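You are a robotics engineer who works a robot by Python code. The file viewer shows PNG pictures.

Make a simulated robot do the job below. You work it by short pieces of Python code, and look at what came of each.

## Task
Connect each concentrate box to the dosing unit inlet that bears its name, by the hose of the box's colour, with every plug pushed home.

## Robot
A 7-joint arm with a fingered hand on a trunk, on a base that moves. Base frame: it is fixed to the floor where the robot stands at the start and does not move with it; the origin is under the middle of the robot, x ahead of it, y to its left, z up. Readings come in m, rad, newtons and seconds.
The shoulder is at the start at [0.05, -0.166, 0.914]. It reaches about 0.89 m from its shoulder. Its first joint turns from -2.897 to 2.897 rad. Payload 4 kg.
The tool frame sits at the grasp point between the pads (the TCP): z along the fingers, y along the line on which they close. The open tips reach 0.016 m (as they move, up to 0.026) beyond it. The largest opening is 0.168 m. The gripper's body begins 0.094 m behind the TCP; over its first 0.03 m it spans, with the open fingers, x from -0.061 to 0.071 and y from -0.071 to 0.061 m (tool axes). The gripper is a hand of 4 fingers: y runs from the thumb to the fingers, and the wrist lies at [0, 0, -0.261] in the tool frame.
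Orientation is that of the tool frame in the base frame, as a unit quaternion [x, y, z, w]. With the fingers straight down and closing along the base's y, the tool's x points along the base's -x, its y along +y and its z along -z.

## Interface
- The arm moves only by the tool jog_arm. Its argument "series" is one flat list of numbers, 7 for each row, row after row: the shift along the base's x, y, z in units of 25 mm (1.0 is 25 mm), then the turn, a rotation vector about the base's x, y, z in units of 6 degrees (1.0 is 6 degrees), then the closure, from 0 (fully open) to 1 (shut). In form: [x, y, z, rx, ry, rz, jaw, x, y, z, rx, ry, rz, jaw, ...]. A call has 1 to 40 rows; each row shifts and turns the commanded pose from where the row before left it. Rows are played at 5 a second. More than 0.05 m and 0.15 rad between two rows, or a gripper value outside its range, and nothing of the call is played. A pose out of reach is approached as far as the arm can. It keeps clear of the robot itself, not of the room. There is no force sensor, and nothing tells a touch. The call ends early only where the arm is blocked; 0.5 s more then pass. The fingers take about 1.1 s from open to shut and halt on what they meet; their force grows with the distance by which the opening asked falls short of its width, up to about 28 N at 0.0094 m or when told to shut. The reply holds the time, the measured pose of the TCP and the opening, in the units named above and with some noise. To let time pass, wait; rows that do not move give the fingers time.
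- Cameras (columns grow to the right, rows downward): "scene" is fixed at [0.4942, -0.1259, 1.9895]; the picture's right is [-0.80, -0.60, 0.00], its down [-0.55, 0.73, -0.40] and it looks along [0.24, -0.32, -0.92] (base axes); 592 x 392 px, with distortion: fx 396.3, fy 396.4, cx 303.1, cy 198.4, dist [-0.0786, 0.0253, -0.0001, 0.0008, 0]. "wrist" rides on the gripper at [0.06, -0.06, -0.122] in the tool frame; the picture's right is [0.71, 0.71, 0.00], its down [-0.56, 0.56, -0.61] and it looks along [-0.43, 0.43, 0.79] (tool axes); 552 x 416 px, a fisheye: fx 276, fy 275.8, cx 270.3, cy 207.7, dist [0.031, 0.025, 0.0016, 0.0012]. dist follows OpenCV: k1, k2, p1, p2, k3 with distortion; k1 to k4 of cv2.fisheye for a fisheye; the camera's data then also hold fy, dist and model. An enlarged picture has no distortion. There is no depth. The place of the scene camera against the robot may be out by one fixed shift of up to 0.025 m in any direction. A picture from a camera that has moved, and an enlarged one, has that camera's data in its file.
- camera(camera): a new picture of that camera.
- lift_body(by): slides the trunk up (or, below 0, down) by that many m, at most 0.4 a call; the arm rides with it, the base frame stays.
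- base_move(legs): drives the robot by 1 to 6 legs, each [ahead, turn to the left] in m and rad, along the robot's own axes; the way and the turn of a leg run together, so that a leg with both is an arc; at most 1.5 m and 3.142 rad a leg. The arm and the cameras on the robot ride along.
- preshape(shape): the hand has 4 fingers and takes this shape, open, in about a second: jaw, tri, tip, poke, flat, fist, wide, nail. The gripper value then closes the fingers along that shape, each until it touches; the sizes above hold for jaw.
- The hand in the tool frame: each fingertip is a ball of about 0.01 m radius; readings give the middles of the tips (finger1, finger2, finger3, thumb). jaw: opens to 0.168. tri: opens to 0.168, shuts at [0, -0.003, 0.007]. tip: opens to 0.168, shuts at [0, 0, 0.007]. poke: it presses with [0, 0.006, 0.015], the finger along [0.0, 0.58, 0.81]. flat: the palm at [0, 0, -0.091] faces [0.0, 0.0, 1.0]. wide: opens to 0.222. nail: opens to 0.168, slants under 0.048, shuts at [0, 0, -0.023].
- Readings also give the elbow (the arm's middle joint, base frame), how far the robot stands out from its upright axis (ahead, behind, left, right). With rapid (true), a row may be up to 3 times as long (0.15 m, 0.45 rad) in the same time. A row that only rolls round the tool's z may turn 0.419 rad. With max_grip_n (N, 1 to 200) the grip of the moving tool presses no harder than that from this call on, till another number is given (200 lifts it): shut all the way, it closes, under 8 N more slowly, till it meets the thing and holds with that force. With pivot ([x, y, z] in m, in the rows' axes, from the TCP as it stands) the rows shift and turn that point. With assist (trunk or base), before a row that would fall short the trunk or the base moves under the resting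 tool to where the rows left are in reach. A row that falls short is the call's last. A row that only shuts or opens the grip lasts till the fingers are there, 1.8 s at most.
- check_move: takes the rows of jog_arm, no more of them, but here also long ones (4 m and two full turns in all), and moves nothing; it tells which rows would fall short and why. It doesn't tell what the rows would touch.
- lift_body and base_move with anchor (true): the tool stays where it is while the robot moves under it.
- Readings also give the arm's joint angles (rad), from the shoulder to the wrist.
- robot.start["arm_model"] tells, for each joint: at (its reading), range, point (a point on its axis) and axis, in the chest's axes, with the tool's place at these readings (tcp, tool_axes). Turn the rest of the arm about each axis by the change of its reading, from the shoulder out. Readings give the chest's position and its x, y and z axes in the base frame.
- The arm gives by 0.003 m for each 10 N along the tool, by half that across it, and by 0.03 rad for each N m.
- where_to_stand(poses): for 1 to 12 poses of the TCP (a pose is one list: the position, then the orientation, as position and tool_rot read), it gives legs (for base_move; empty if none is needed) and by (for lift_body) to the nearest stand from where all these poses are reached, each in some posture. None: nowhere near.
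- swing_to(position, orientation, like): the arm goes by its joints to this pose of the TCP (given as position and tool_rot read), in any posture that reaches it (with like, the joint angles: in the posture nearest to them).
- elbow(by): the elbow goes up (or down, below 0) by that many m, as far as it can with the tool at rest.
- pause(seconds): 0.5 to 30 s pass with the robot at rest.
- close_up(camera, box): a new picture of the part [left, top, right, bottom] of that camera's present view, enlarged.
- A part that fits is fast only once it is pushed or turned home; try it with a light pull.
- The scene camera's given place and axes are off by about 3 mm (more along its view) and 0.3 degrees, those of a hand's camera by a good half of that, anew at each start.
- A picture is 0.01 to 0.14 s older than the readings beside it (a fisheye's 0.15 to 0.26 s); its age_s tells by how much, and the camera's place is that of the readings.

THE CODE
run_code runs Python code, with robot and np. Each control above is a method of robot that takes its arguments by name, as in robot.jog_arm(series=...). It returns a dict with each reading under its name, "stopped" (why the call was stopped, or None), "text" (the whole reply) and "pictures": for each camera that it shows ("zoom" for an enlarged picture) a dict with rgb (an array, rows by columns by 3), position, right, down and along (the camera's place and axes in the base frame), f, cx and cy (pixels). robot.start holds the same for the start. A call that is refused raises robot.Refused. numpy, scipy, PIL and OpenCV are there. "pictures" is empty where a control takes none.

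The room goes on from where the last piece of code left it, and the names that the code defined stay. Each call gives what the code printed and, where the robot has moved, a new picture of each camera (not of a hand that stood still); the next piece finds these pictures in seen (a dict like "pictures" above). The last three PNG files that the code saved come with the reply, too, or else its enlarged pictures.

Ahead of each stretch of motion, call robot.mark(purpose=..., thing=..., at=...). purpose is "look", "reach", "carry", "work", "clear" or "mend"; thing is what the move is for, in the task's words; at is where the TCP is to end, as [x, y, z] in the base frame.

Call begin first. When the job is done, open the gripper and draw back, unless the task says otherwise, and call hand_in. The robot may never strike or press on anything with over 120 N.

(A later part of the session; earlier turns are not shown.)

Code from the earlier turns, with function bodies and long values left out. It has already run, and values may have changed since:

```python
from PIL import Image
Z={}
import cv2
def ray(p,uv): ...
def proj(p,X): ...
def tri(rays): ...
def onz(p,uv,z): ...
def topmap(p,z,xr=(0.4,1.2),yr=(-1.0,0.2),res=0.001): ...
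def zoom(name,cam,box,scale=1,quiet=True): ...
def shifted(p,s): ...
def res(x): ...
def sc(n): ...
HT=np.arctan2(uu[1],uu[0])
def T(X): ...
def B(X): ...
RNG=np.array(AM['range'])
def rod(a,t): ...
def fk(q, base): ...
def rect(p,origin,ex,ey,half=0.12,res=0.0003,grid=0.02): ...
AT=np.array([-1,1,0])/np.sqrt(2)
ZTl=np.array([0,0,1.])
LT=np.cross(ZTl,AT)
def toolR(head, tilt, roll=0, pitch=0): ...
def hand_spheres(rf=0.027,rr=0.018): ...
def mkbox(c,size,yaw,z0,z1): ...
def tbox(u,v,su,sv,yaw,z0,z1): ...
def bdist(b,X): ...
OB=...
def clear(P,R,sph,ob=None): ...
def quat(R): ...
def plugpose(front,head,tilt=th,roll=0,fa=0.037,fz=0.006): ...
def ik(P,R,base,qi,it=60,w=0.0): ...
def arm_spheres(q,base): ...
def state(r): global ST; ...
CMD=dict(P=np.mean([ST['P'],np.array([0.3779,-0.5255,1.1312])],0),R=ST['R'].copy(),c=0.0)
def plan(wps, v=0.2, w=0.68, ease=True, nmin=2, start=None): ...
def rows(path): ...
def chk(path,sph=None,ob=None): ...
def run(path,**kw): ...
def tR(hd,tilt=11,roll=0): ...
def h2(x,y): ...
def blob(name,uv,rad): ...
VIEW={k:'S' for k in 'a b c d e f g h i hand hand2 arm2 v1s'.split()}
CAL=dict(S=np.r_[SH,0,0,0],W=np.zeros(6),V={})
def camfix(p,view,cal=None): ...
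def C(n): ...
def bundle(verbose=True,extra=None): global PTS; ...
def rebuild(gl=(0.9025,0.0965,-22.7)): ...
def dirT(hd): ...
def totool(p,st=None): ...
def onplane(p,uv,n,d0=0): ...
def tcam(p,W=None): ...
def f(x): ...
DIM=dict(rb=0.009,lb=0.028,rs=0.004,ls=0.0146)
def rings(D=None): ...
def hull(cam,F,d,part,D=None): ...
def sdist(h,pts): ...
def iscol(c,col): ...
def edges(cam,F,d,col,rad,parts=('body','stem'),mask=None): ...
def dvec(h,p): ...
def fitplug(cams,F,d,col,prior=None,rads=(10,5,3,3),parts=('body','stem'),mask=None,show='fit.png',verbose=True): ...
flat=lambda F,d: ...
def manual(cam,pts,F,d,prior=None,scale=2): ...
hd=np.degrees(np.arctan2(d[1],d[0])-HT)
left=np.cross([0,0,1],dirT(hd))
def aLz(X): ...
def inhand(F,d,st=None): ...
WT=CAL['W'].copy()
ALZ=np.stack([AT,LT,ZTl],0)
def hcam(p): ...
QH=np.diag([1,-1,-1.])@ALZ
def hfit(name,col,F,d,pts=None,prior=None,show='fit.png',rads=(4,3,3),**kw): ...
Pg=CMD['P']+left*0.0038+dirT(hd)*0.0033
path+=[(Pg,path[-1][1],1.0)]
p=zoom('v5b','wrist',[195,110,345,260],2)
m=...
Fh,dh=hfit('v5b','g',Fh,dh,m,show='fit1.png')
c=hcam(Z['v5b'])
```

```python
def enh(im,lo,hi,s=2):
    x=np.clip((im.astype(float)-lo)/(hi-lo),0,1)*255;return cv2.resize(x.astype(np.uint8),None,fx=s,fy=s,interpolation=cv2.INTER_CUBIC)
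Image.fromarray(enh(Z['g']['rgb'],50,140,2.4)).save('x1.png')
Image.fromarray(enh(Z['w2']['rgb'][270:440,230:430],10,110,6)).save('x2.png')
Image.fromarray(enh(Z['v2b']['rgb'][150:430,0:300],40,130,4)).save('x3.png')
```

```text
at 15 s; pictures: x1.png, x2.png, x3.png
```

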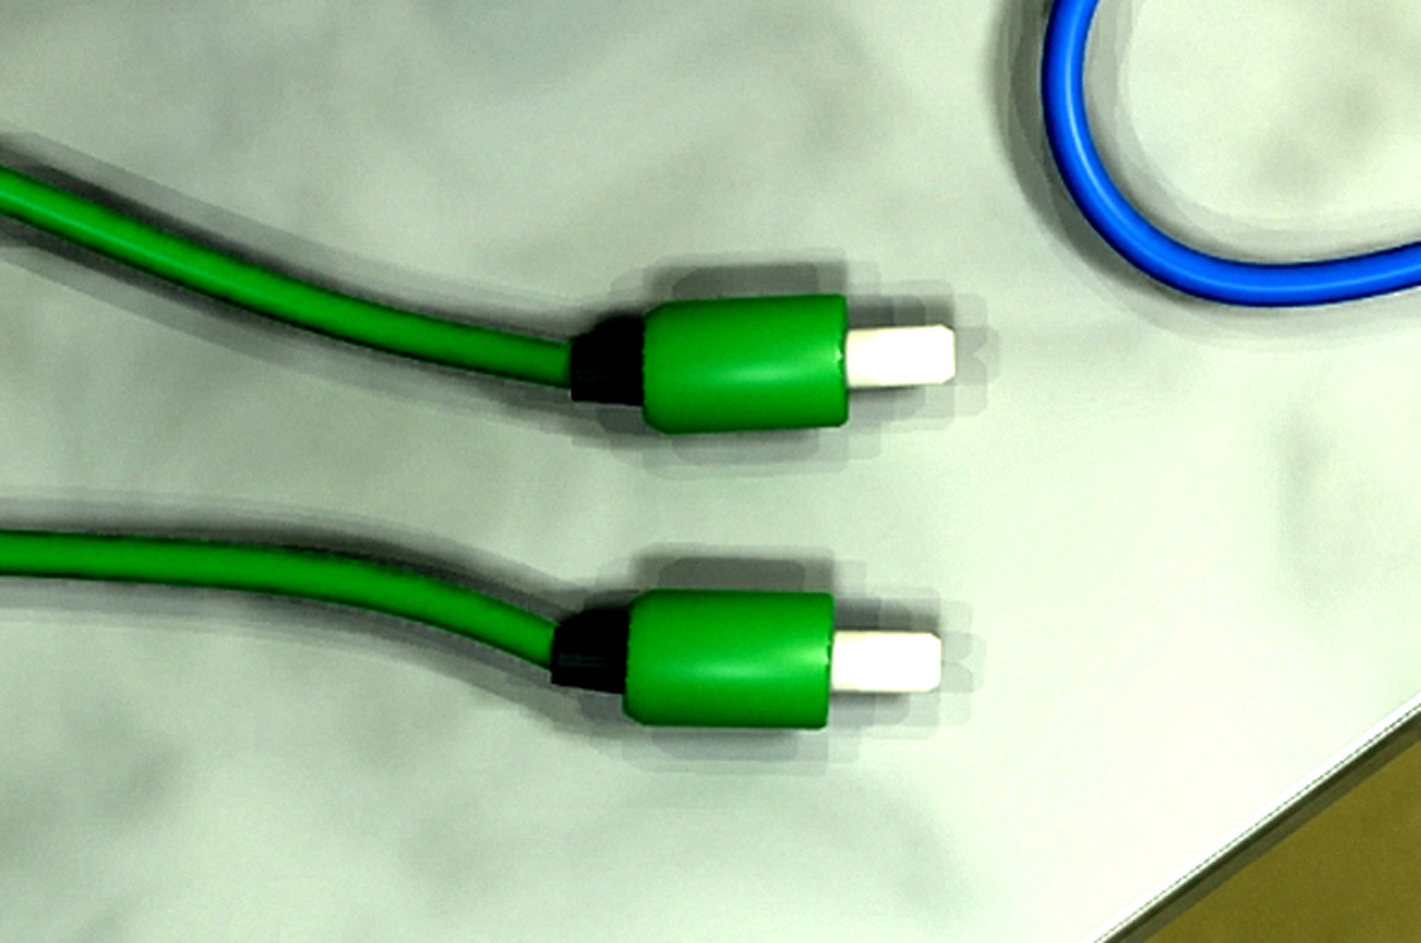

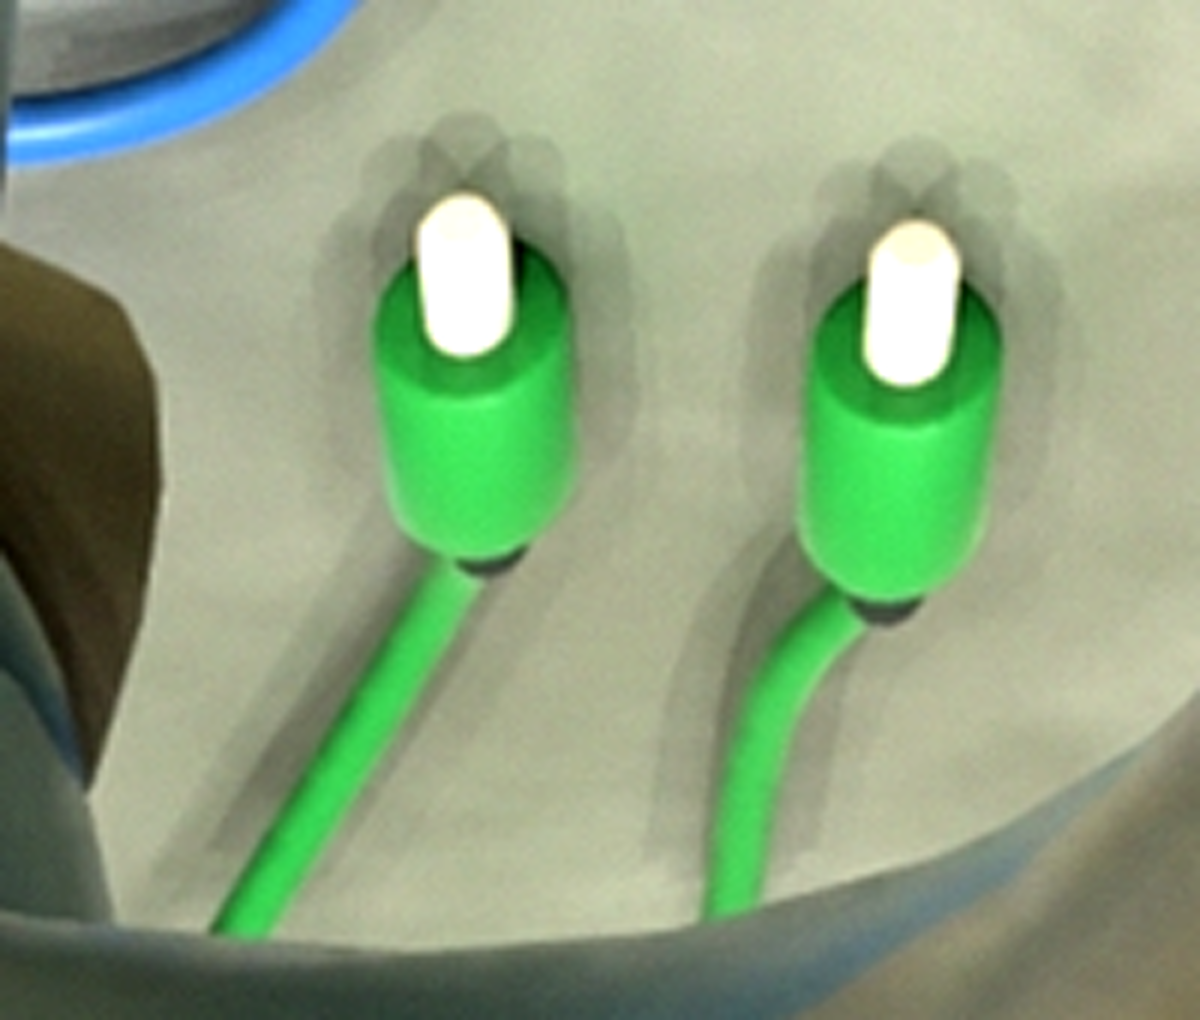

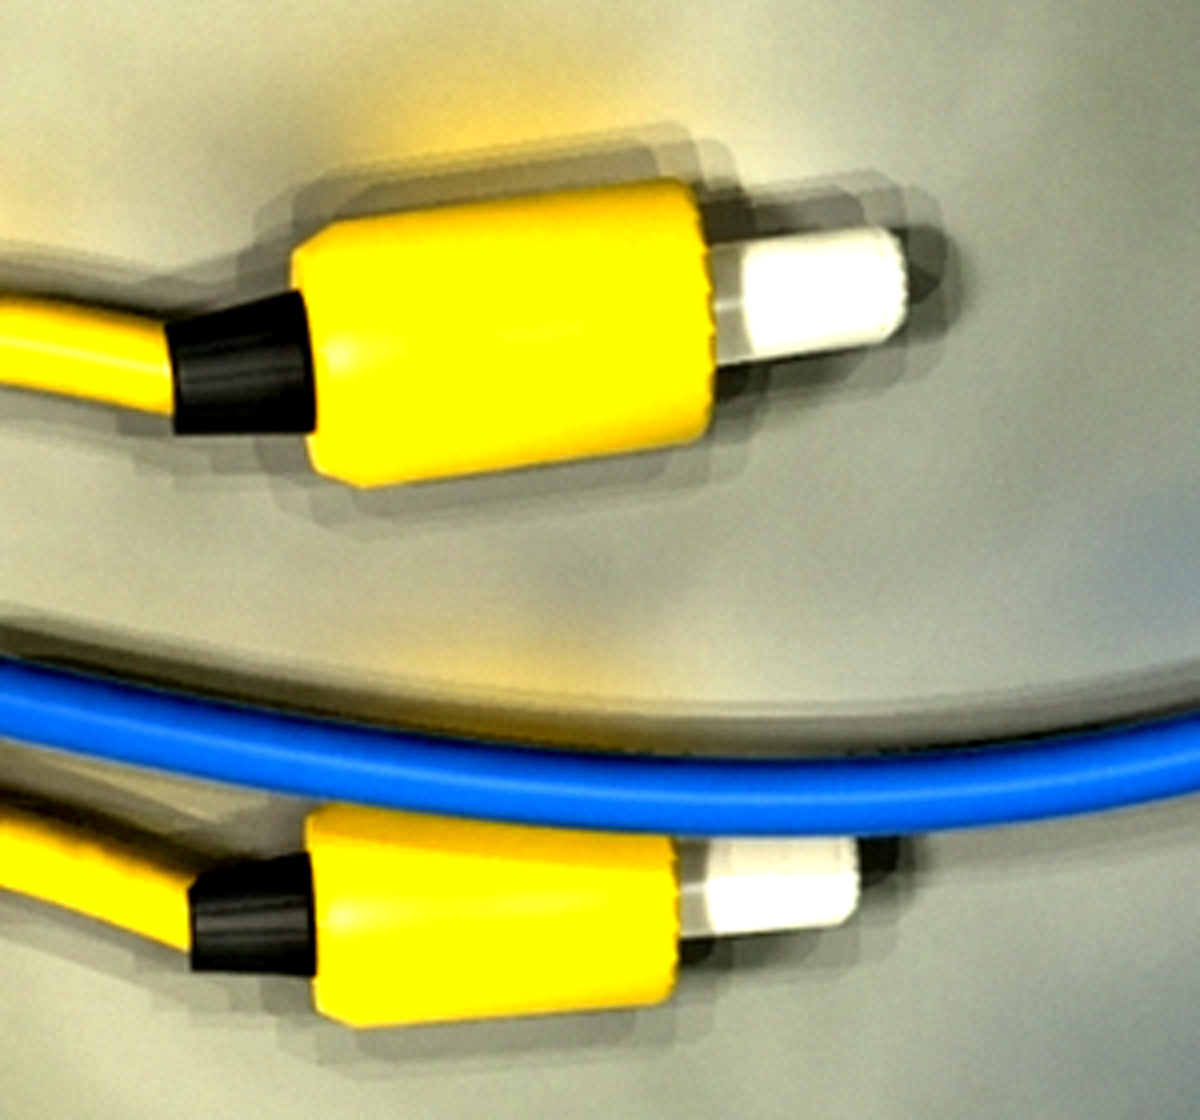

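```python
m=dict(body=[(470,880),(495,918),(555,940),(612,920),(636,893),(454,668),(619,662)],stem=[(529,943),(606,936),(568,977)])
Fh,dh=hfit('v5b','g',Fh,dh,m,show=None,rads=(3,3))
def h2w(Fh,dh,st=None):
    st=st or ST;return st['P']+st['R']@QH.T@Fh,st['R']@QH.T@dh
F,d=h2w(Fh,dh);print(T(F),np.degrees(np.arctan2(d[1],d[0])-HT))
hd=-120.0
Pg=F-dirT(hd)*0.0385;Pg[2]=0.8195;print(T(Pg),T(CMD['P']))
path=[(CMD['P']+[0,0,0.003],CMD['R'],0.73)]
path+=plan([(Pg+[0,0,0.002],tR(hd,6),0.73),(Pg,tR(hd,4),0.73)],v=0.03,w=0.2,start=path[0]);chk(path)
robot.mark(purpose='mend',thing='green hose plug',at=Pg.tolist())
r=run(path,max_grip_n=20)
```

```text
manual [ 0.0442  0.0171 -0.0239] 23.1 -10.4 [ 0.2 -1.   0.8 -0.1 -0.6 -0.1  0.   0.7  0.7  0.3  0.8]
hand frame (fwd,left,up) mm: front [ 45.4   2.4 -21.9] tip [ 59.8   3.6 -24.5] yaw 4.9 pitch -10.3
 tips [[-15.3, 15.1, -6.5], [15.6, 16.4, -6.9], [16.7, -15.4, -6.8], [-14.5, -15.2, -5.5]]
[0.7109 0.0525 0.8069] -117.06426057942467
[0.7301 0.0859 0.8195] [0.7334 0.0924 0.818 ]
6 rows; clearance {'glass': 0.0212, 'table': -0.0078}
every row is in reach
fingertips at the last pose, as now bent (base frame): [[0.734, -0.147, 0.811], [0.719, -0.164, 0.815], [0.702, -0.145, 0.816], [0.721, -0.136, 0.811]]
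t 16.9 stopped None | TCP(table) [0.7298 0.0859 0.818 ] err mm [-0.291   0.0255 -1.5   ] rot err deg [-0.13  0.04 -0.08]
 gap 0.0443 tips [[0.0321, -0.0006, 0.0068], [0.0001, 0.0334, 0.0067], [-0.0334, 0.0006, 0.0069], [0.0003, -0.0321, 0.0068]] q [ 1.445 -2.026  0.656  1.808  0.044  0.744  1.862] base [0.3278, -0.0514, -0.318, 1.0934]
at 17 s; pictures: scene, wrist
```

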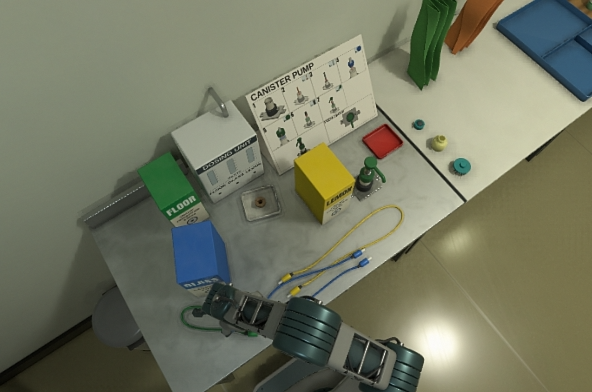

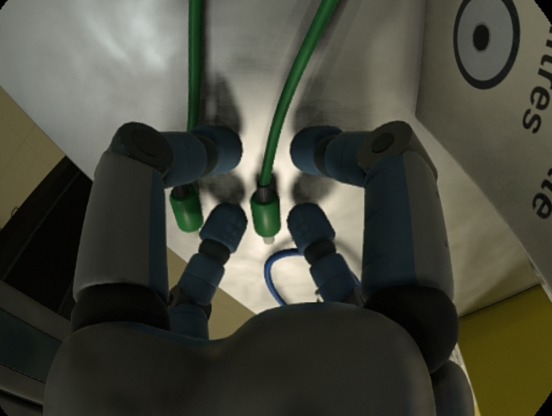

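```python
p=zoom('v6a','wrist',[195,110,345,260],2);VIEW['v6a']='6'
```

```text
at 17 s; pictures: v6a.png
```

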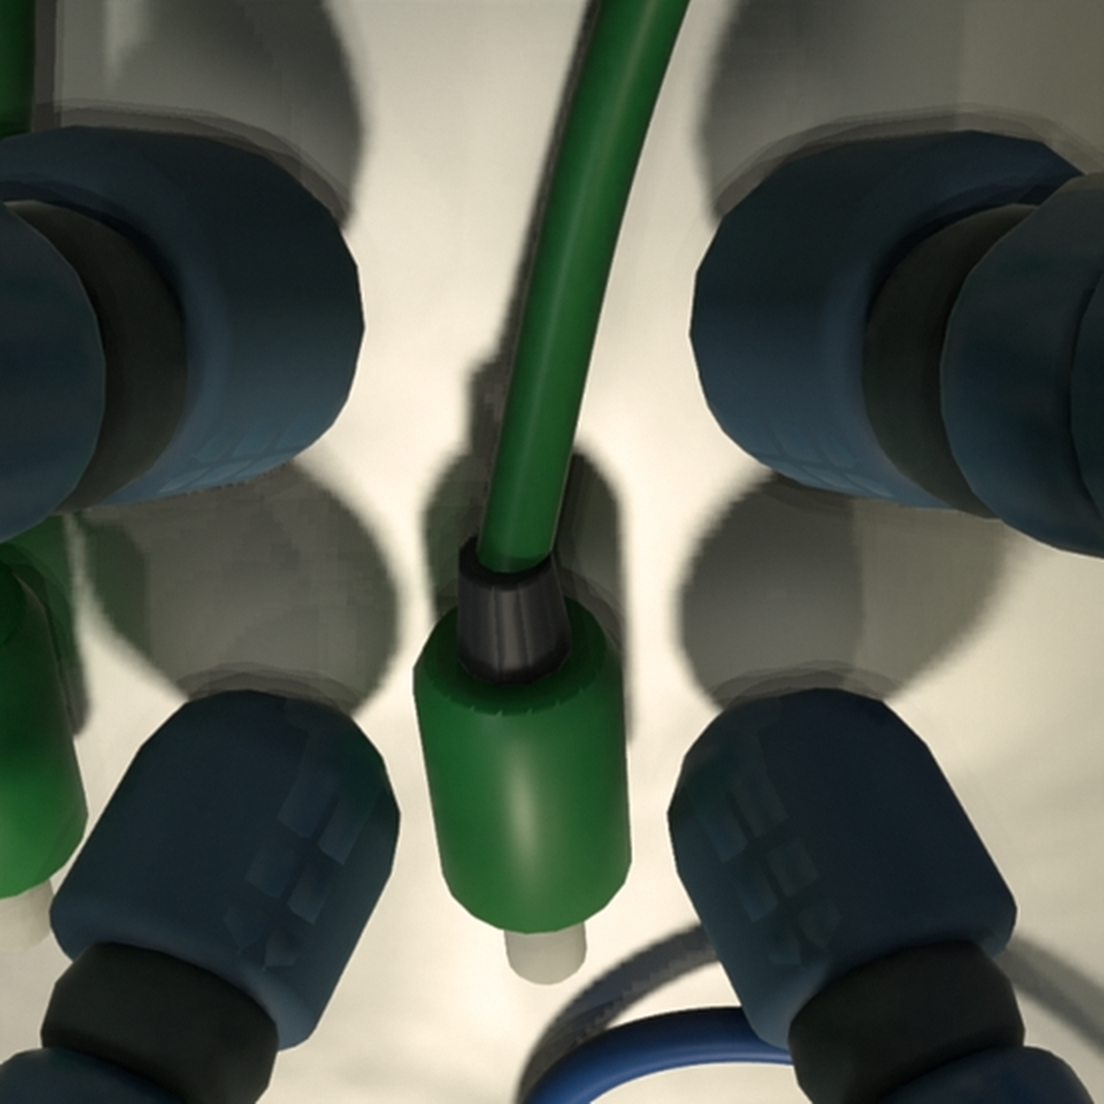

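```python
m=dict(body=[(414,680),(440,870),(622,680),(631,855),(475,912),(535,932),(595,912),(432,632),(595,618)],stem=[(507,945),(585,940),(547,984)])
Fh,dh=hfit('v6a','g',np.array([0.04,0,-0.015]),dvec(0.07,-0.1),m,show='fit1.png')
def tiprel(Fh,dh):
    for t in ST['tips']@QH.T:
        v=t-Fh;print('along',round(v@dh*1000,1),'perp',((v-dh*(v@dh))*1000).round(1))
tiprel(Fh,dh);F,d=h2w(Fh,dh);print(T(F),d[2])
```

```text
manual [ 0.0368  0.0125 -0.0155] 21.8 -6.0 [ 0.1  1.8  0.5  0.3 -1.7  0.6 -0.4 -0.1 -0.5 -0.6 -0.1  0.5 -0.1]
hand frame (fwd,left,up) mm: front [ 37.    0.4 -13.5] tip [ 51.4   1.3 -15.2] yaw 3.7 pitch -6.7
 tips [[-23.1, 22.3, -6.8], [23.5, 23.7, -6.7], [24.0, -23.2, -6.9], [-22.9, -22.5, -6.8]]
along -58.9 perp [-1.7 25.6 -0.2]
along -12.6 perp [-0.9 24.1  5.3]
along -15.1 perp [  2.  -22.6   4.8]
along -61.6 perp [  1.2 -18.9  -0.5]
[0.7112 0.0529 0.8072] -0.04574592076939196
at 17 s; pictures: fit1.png
```

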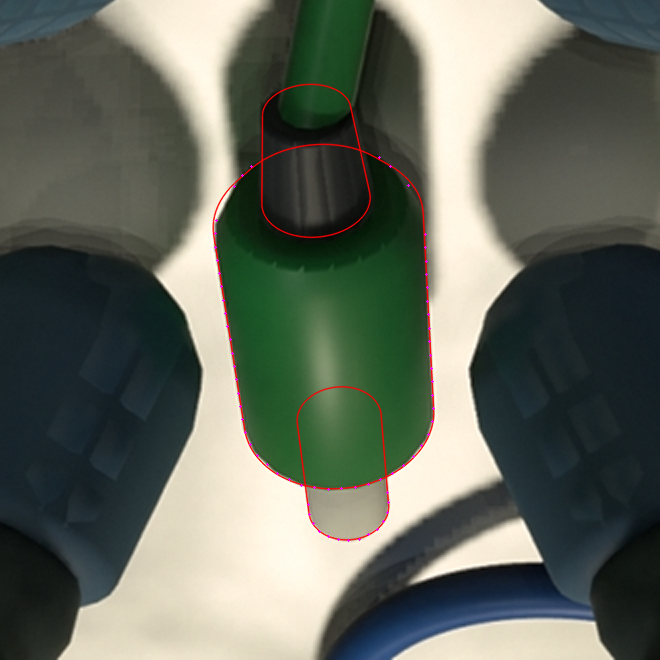

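```python
Pg=CMD['P']-[0,0,0.0017]
R_=tR(hd+2,4)
path=[(Pg,R_,0.78),(Pg,R_,0.875),(Pg,R_,0.875),(Pg,R_,0.875)]
robot.mark(purpose='mend',thing='green hose plug',at=Pg.tolist())
r=run(path,max_grip_n=25)
```

```text
t 18.4 stopped None | TCP(table) [0.7304 0.0848 0.8193] err mm [ 0.2725 -1.0527  1.5   ] rot err deg [-0.1   0.09 -0.25]
 gap 0.0282 tips [[0.0079, -0.0003, -0.0022], [0.0002, 0.0168, 0.0035], [-0.0197, 0.0001, 0.0041], [-0.0001, -0.0099, -0.0012]] q [ 1.442 -2.026  0.656  1.812  0.045  0.737  1.833] base [0.3278, -0.0514, -0.318, 1.0934]
at 19 s; pictures: scene, wrist
```

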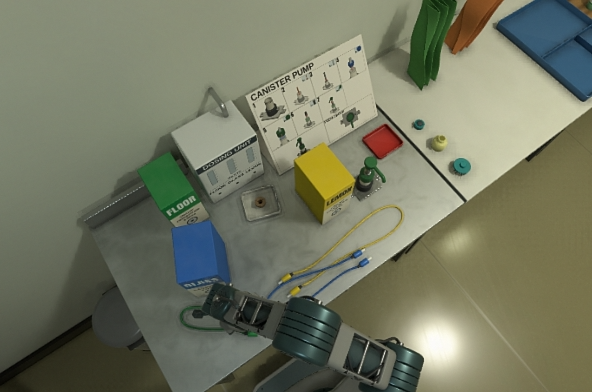

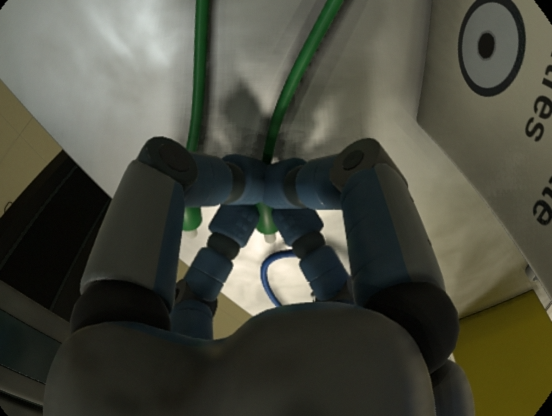

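```python
p=zoom('v7a','wrist',[195,110,345,260],2);VIEW['v7a']='7'
try:
    Fh,dh=hfit('v7a','g',Fh,dh,None,show='fit1.png',rads=(8,5,3,3));tiprel(Fh,dh)
except Exception as e: print(e)
```

```text
hand frame (fwd,left,up) mm: front [ 37.    1.3 -15.4] tip [ 51.5   2.4 -16. ] yaw 4.6 pitch -2.4
 tips [[-5.8, 5.4, 2.2], [11.7, 12.0, -3.5], [14.0, -13.9, -4.1], [-6.9, -7.1, 1.2]]
along -43.0 perp [ 0.1  7.6 15.8]
along -24.8 perp [-0.6 12.8 10.9]
along -24.6 perp [  1.5 -13.1  10.3]
along -45.1 perp [ 1.  -4.7 14.7]
at 19 s; pictures: v7a.png, fit1.png
```

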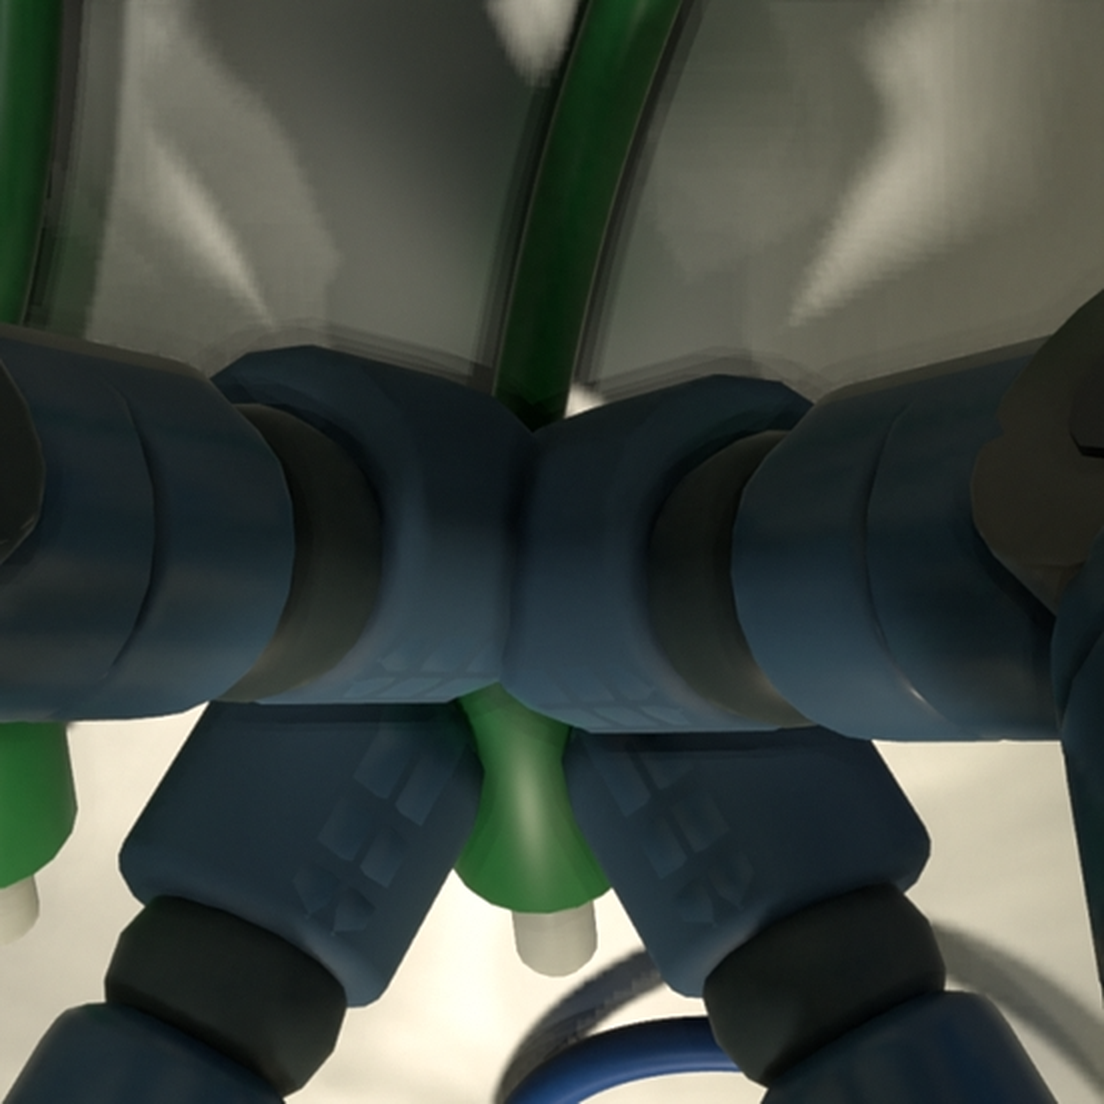

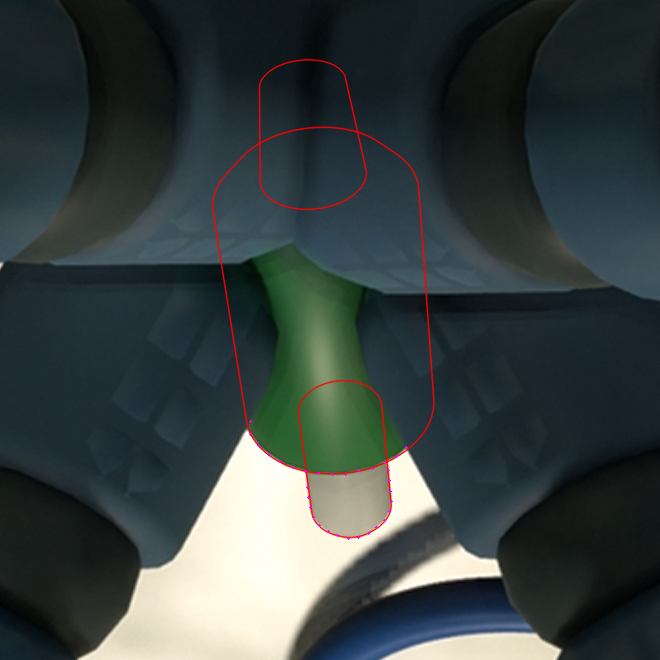

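```python
def finger(d,r,z):
    d=np.array([*d,0.]);b=np.array([0.045,-0.09]);t=np.array([r,z]);D=np.linalg.norm(t-b);e=(t-b)/D
    a=(0.055**2-0.051**2+D*D)/(2*D);h=np.sqrt(max(0.055**2-a*a,0));k=b+e*a+np.array([e[1],-e[0]])*h*0.9
    pts=[(b+(k-b)*s,0.012) for s in np.linspace(0,1,6)]+[(k+(t-k)*s,0.0115-0.0015*s) for s in np.linspace(0.2,1,5)]
    return [[*(d*p[0]+ZTl*p[1]),ra] for p,ra in pts]
def hand_spheres(rf=0.009,rr=0.025,zf=0.0065,zr=0.0065):
    S_=finger((1,0),rr,zr)+finger((0,-1),rr,zr)+finger((-1,0),rf,zf)+finger((0,1),rf,zf)
    for z in(-0.097,-0.11,-0.125,-0.139):
        for an in np.arange(0,6.28,0.2): S_.append([0.05*np.cos(an),0.05*np.sin(an),z,0.006])
    S_.append([0.06,-0.06,-0.122,0.017]);S_.append([0.048,-0.048,-0.135,0.017])
    for z in(-0.16,-0.19,-0.22):S_.append([0,0,z,0.04])
    S_.append([0,0,-0.261,0.058])
    return np.array(S_)
HR=hand_spheres(0.009,0.025,-0.002,0.005)
ZT=0.799
def rebuild(gl=(0.908,0.100,-22.7)):
    OB.update(floor=tbox(1.133,0.0697,0.148,0.103,1.5,ZT,1.002),glass=tbox(gl[0],gl[1],0.148,0.103,gl[2],ZT,1.002),lemon=tbox(0.905,-0.3095,0.148,0.103,0,ZT,1.002),
     dos=tbox(1.162,-0.111,0.142,0.195,0,ZT,1.05),tray=tbox(1.002,-0.139,0.104,0.11,-19,ZT,0.822),table=tbox(0.937,-0.6,0.606,1.9,0,0.76,ZT))
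rebuild()
def Rpose(pinch,hd,tilt,roll=0,s=0.018,z=0.005):
    R=tR(hd,tilt,roll);return pinch-R@(-AT*s+ZTl*z),R
print('extent ahead of pinch / lowest point')
for tl in(30,35,40,45,50,55):
    P,R=Rpose(np.zeros(3),0,tl);X=T(P+HR[:,:3]@R.T);print(tl,(X[:,0]+HR[:,3]).max().round(4),(X[:,2]-HR[:,3]).min().round(4),X[-6].round(3))
for name,(du,dv,dy) in dict(back=(-0.037,0.0155,0),diag=(-0.028,0.028,0),left=(0,0.04,0),leftcw=(-0.01,0.039,-20),left8=(0,0.08,0),left10=(0,0.10,0),left12=(0,0.12,0)).items():
    ob={'g':tbox(0.908+du,0.1+dv,0.148,0.103,-22.7+dy,ZT,1.002)}
    for tl in(30,45):
        out=[]
        for ro in(0,20,30,40,50,60,70):
            P,R=Rpose(B([1.059-0.041,0.068,0.844]),1.5,tl,ro);out.append(clear(P,R,HR,ob)['g'])
        print(name,tl,out)
base=ST['base']
for tl in(35,40,45,50):
    P,R=Rpose(F-dirT(-117)*0.021+[0,0,0.002],-117,tl);q,e=ik(P,R,base,ST['q'],200)
    c=clear(np.zeros(3),np.eye(3),arm_spheres(q,base))
    print(tl,q.round(2),round(e,4),{k:v for k,v in clear(P,R,HR).items() if v<.05},{k:v for k,v in c.items() if v<.05})
```

```text
extent ahead of pinch / lowest point
30 0.0351 -0.0098 [-0.121 -0.     0.077]
35 0.0297 -0.0098 [-0.128 -0.     0.066]
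40 0.0242 -0.0098 [-0.133 -0.     0.054]
45 0.0223 -0.0098 [-0.137 -0.     0.043]
50 0.0203 -0.0098 [-0.14 -0.    0.03]
55 0.0182 -0.0097 [-0.142  0.     0.018]
back 30 [-0.035, -0.0078, 0.0033, 0.0132, 0.0218, 0.0288, 0.034]
back 45 [-0.0549, -0.0279, -0.0173, -0.0078, -0.0, 0.0064, 0.0112]
diag 30 [-0.0255, -0.0075, 0.0062, 0.0173, 0.0261, 0.0309, 0.0348]
diag 45 [-0.0468, -0.0237, -0.0133, -0.0035, 0.0043, 0.0113, 0.0169]
left 30 [-0.0401, -0.0127, -0.0053, 0.001, 0.0062, 0.0102, 0.0136]
left 45 [-0.0432, -0.0237, -0.0184, -0.0136, -0.0077, -0.0028, 0.0019]
leftcw 30 [-0.0307, -0.0016, 0.0096, 0.0148, 0.0203, 0.0259, 0.0314]
leftcw 45 [-0.0485, -0.0217, -0.0099, 0.0006, 0.0095, 0.0155, 0.0205]
left8 30 [-0.0142, 0.0122, 0.0171, 0.0222, 0.0284, 0.0352, 0.0422]
left8 45 [-0.0144, 0.0036, 0.0088, 0.0135, 0.0186, 0.0245, 0.0308]
left10 30 [0.0027, 0.0263, 0.032, 0.0386, 0.0458, 0.0532, 0.0606]
left10 45 [0.0016, 0.0202, 0.0247, 0.0301, 0.0362, 0.0427, 0.0495]
left12 30 [0.0218, 0.0435, 0.0499, 0.057, 0.0644, 0.0721, 0.0792]
left12 45 [0.0215, 0.0381, 0.0431, 0.0488, 0.0551, 0.0618, 0.0688]
35 [ 1.04 -1.86  0.86  1.63  0.47  1.21  1.69] 0.0 {'glass': 0.0269, 'table': 0.0004} {'glass': 0.0286}
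40 [ 0.93 -1.79  0.91  1.6   0.56  1.27  1.63] 0.0 {'glass': 0.0216, 'table': 0.0004} {'glass': 0.0222}
45 [ 0.81 -1.7   0.96  1.58  0.65  1.32  1.57] 0.0 {'glass': 0.0211, 'table': 0.0004} {'glass': 0.0183}
50 [ 0.68 -1.6   1.01  1.58  0.75  1.36  1.5 ] 0.0002 {'glass': 0.0246, 'table': 0.0004} {'glass': 0.0216}
at 19 s; pictures: none, as the robot has not moved
```

```python
hd=-116.5
def scan(P,R,qi,n=9):
    for q1 in np.linspace(qi[0]-0.9,qi[0]+0.6,n):
        q=np.array(qi,float);q[0]=q1;save=RNG[0].copy();RNG[0]=[q1-0.031,q1+0.031]
        q,e=ik(P,R,ST['base'],q,200);RNG[0]=save
        c=clear(np.zeros(3),np.eye(3),arm_spheres(q,ST['base']))
        print(q.round(2),round(e,4),{k:v for k,v in c.items() if v<.06})
F,d=h2w(Fh,dh);print(T(F))
F=B([0.7116,0.0527,0.8075])
pin=F-dirT(hd)*0.023;pin[2]=0.8130
P1,R1=Rpose(pin,hd,47,s=0.0222,z=0.0068)
scan(P1,R1,[1.0,-1.8,0.9,1.6,0.5,1.3,1.6])
c0=0.745
pin0=CMD['P']+CMD['R']@(-AT*0.0222+ZTl*0.0068);pin0[2]=0.8135
wp=[(*Rpose(pin0+(pin-pin0)*s,hd-1.5*(1-s),4+43*s,s=0.0222,z=0.0068),c0) for s in np.linspace(0,1,6)]
path=[wp[0]]+plan(wp[1:],w=0.55,start=wp[0]);
def chk(path,sph=None,ob=None,arm=True):
    m={};ma={};q=ST['q'].copy()
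    for p,r,c in path:
        rr=0.094-0.084*c
        for k,d in clear(p,r,hand_spheres(rr,rr) if sph is None else sph,ob).items(): m[k]=min(m.get(k,9),d)
        if arm:
            q,e=ik(p,r,ST['base'],q)
            for k,d in clear(np.zeros(3),np.eye(3),arm_spheres(q,ST['base']),ob).items(): ma[k]=min(ma.get(k,9),d)
    print(len(path),'rows; hand',{k:v for k,v in m.items() if v<0.05},'arm',{k:v for k,v in ma.items() if v<0.06},q.round(2));print(robot.check_move(series=rows(path))['text'].split('fingertips')[0])
chk(path)
```

```text
[0.7135 0.0508 0.8066]
[ 0.1  -0.88  0.72  2.12  0.48  1.04  1.7 ] 0.0 {'glass': 0.02}
[ 0.29 -1.12  0.76  2.01  0.48  1.13  1.72] 0.0 {'glass': 0.0198}
[ 0.47 -1.34  0.82  1.87  0.52  1.21  1.7 ] 0.0001 {'glass': 0.0201}
[ 0.66 -1.56  0.9   1.7   0.62  1.3   1.61] 0.0 {'glass': 0.0212}
[ 0.85 -1.77  1.03  1.46  0.89  1.39  1.35] 0.0001 {'glass': 0.025}
[ 1.04 -1.97  1.1   1.32  1.02  1.43  1.22] 0.0178 {'glass': 0.0349}
[ 1.22 -2.14  1.12  1.26  0.98  1.44  1.23] 0.0417 {'glass': 0.0479}
[ 1.41 -2.3   1.13  1.21  0.93  1.44  1.26] 0.0646 {}
[ 1.6  -2.32  1.14  1.15  0.88  1.45  1.3 ] 0.0994 {'glass': 0.026}
10 rows; hand {'glass': 0.0237, 'table': 0.0042} arm {'glass': 0.0223} [ 0.75 -1.65  0.95  1.6   0.71  1.34  1.52]
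every row is in reach
at 19 s; pictures: scene, wrist
```

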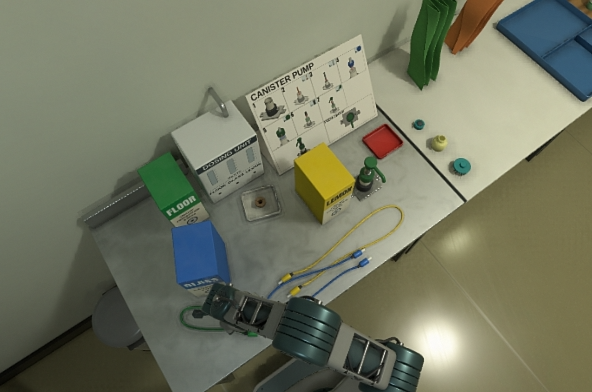

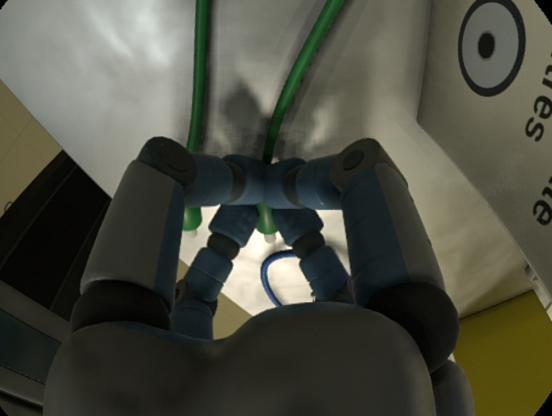

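```python
robot.mark(purpose='mend',thing='green hose plug',at=P1.tolist())
r=run(path)
```

```text
t 21.0 stopped None | TCP(table) [0.716  0.0642 0.8337] err mm [-1.3533  0.0218 -0.1736] rot err deg [ 0.15 -0.02 -0.26]
 gap 0.0427 tips [[0.0313, 0.0, 0.0069], [0.0003, 0.0315, 0.0073], [-0.031, -0.0001, 0.0069], [0.0, -0.0311, 0.0074]] q [ 0.733 -1.632  0.949  1.613  0.684  1.333  1.545] base [0.3278, -0.0514, -0.318, 1.0945]
at 21 s; pictures: scene, wrist
```

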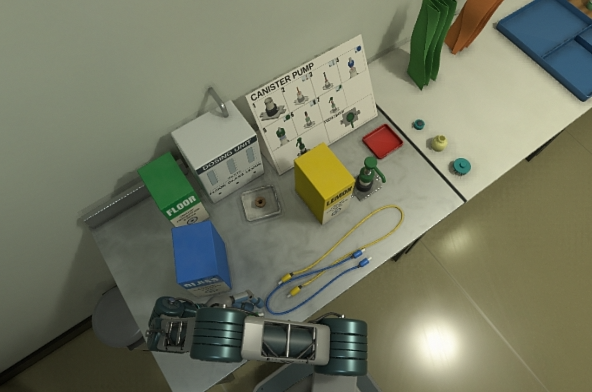

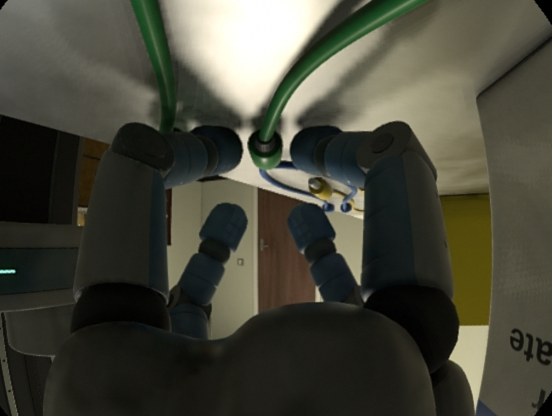

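```python
p=zoom('v8a','wrist',[205,95,335,225],2);VIEW['v8a']='8'
p=zoom('s8','scene',[205,285,295,350],2);VIEW['s8']='S'
```

```text
at 21 s; pictures: v8a.png, s8.png
```

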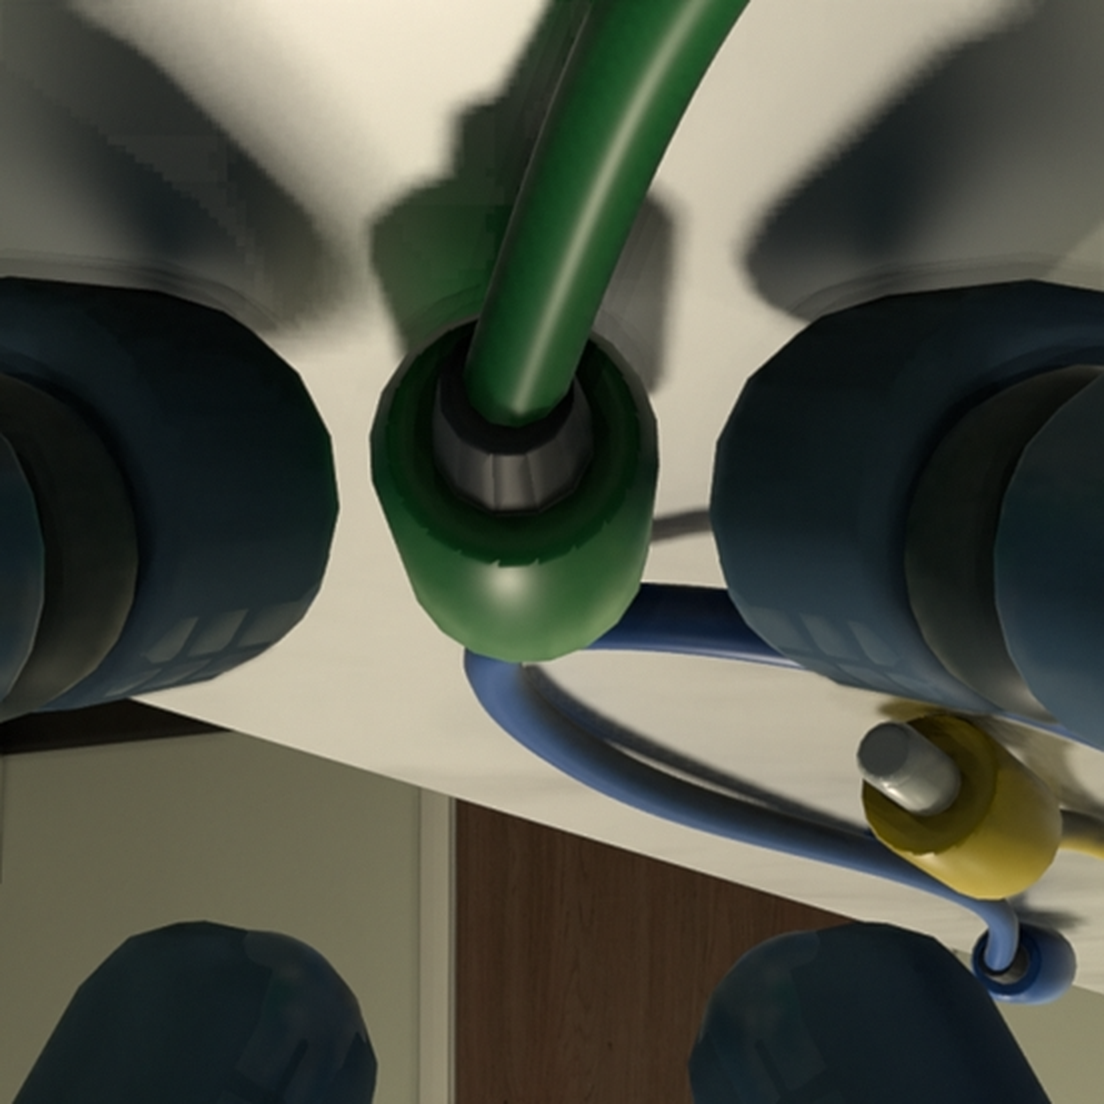

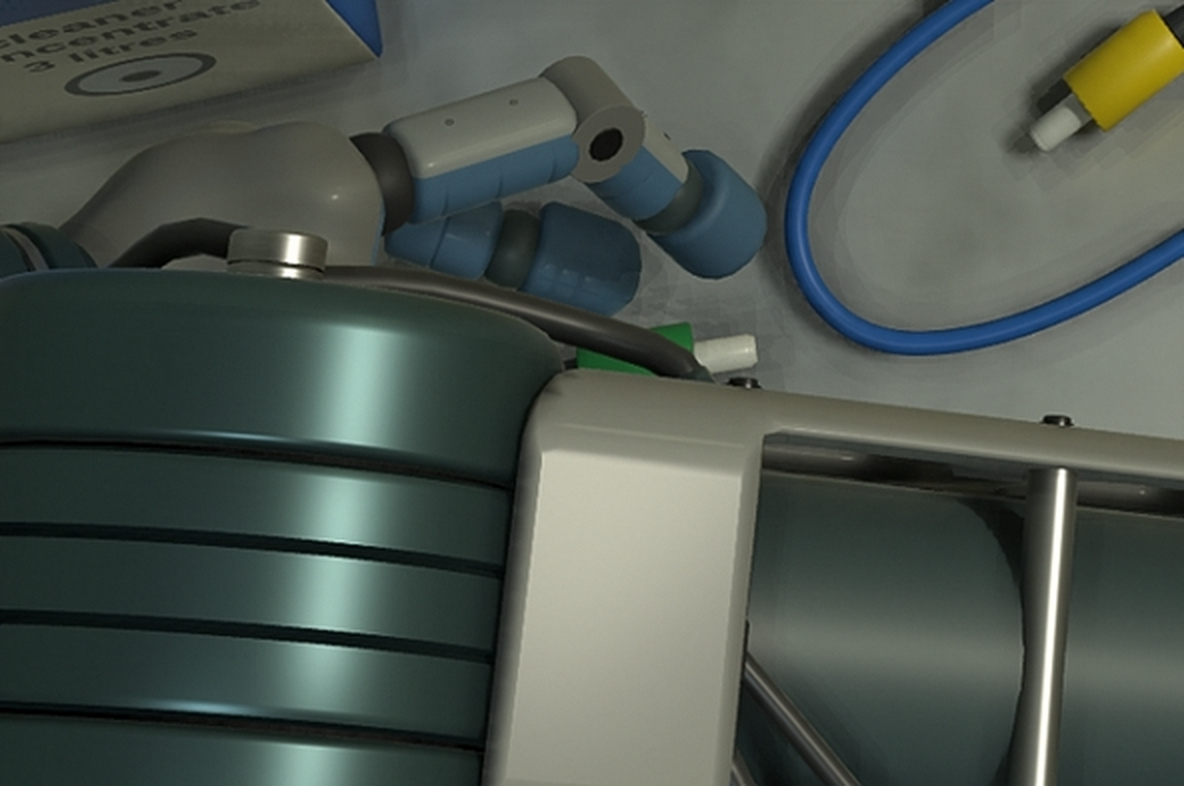

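```python
def w2h(F,d,st=None):
    st=st or ST;return QH@st['R'].T@(F-st['P']),QH@st['R'].T@d
Fh,dh=w2h(F,dirT(hd)+[0,0,-0.04])
m=dict(body=[(371,455),(385,400),(410,352),(658,450),(645,390),(615,345),(415,600),(450,640),(520,662),(590,645),(640,585),(385,510),(655,520)])
Fh,dh=hfit('v8a','g',Fh,dh/np.linalg.norm(dh),m,show='fit1.png',parts=('body',));tiprel(Fh,dh)
F_,d_=h2w(Fh,dh);print(T(F_),T(d_))
print('scene',T(onz(C('s8'),h2(757,351),0.8075)),T(onz(C('s8'),h2(694,359),0.8075)))
print(proj(C('s8'),ST['P']+ST['tips']@ST['R'].T)*2, T(ST['P']+ST['tips']@ST['R'].T))
```

```text
manual [-0.0088 -0.003  -0.0255] 19.0 -49.9 [ 0.5 -1.6  0.8 -1.1 -0.8  0.5  1.1  0.5 -1.1 -0.2  0.4 -0.3  1.8 -0.1]
hand frame (fwd,left,up) mm: front [ -8.7   0.1 -25.8] tip [  0.7   0.4 -36.9] yaw 1.9 pitch -49.8
 tips [[-22.1, 22.1, -6.9], [22.1, 22.5, -7.3], [21.8, -22.0, -6.9], [-22.0, -22.0, -7.4]]
along -22.6 perp [ 1.2 22.5  1.6]
along 6.2 perp [26.8 22.2 23.2]
along 4.9 perp [ 27.4 -22.2  22.6]
along -23.1 perp [  1.6 -21.6   0.7]
[0.7103 0.0527 0.8097] [-0.4305 -0.9011 -0.0515]
scene [0.7052 0.0419 0.8075] [0.7124 0.0555 0.8075]
[[603.3264 278.176 ]
 [714.4187 238.1828]
 [731.4315 430.3424]
 [621.9059 464.3522]] [[0.7403 0.0633 0.8128]
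 [0.7269 0.0359 0.8448]
 [0.6874 0.0563 0.8449]
 [0.7007 0.0827 0.8126]]
at 21 s; pictures: fit1.png
```

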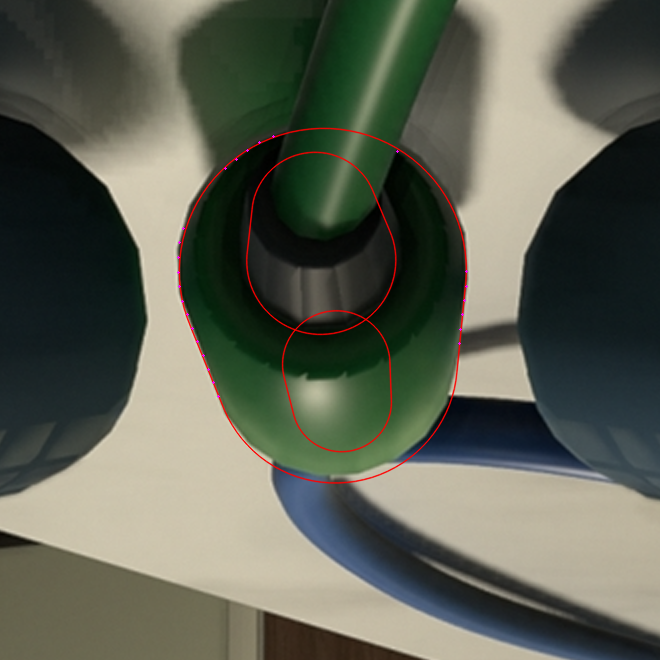

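```python
ZT=0.8005
def iscol(c,col):
    r,g,b=c[...,0],c[...,1],c[...,2]
    return {'g':(g>r*1.2)&(g>b*1.25),'b':(b>r*1.4)&(b>g*1.2),'y':(r>b*1.7)&(g>b*1.5)}[col]
Pa=CMD['P']-dirT(hd)*0.002-[0,0,0.0035];Pb=CMD['P']-dirT(hd)*0.0028-[0,0,0.0058];R_=CMD['R']
path=[(Pa,R_,0.775),(Pb,R_,0.80),(Pb,R_,0.875),(Pb,R_,0.875),(Pb,R_,0.875)]
robot.mark(purpose='reach',thing='green hose plug',at=Pb.tolist())
r=run(path,max_grip_n=25)
```

```text
t 22.8 stopped None | TCP(table) [0.7193 0.0654 0.8274] err mm [ 0.6925 -1.2998 -0.6736] rot err deg [ 0.24 -0.1  -0.13]
 gap 0.0316 tips [[0.0203, 0.0003, 0.004], [0.0002, 0.0108, 0.0012], [-0.011, 0.0004, -0.0005], [-0.0005, -0.023, 0.0052]] q [ 0.728 -1.627  0.969  1.599  0.675  1.328  1.553] base [0.3278, -0.0514, -0.318, 1.0945]
at 23 s; pictures: scene, wrist
```

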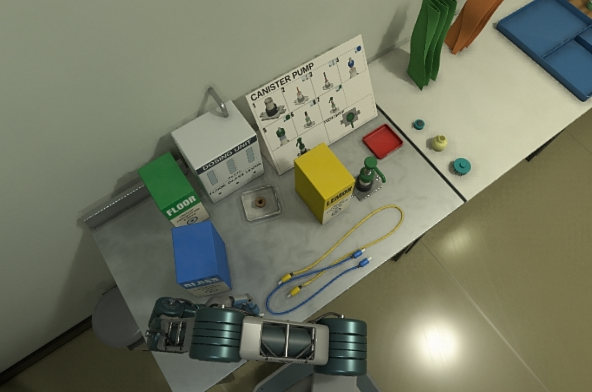

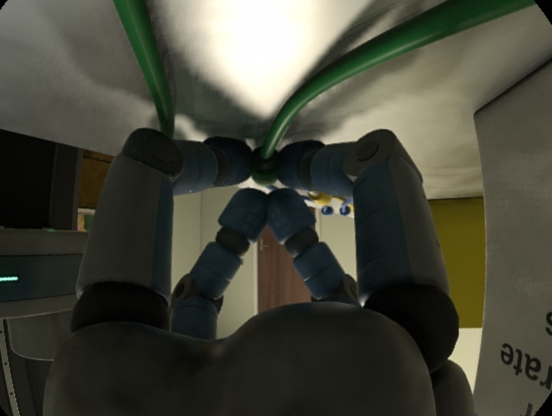

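```python
p=zoom('v9a','wrist',[205,105,335,235],2);VIEW['v9a']='9'
p=zoom('s9','scene',[215,285,285,335],2);VIEW['s9']='S'
```

```text
at 23 s; pictures: v9a.png, s9.png
```

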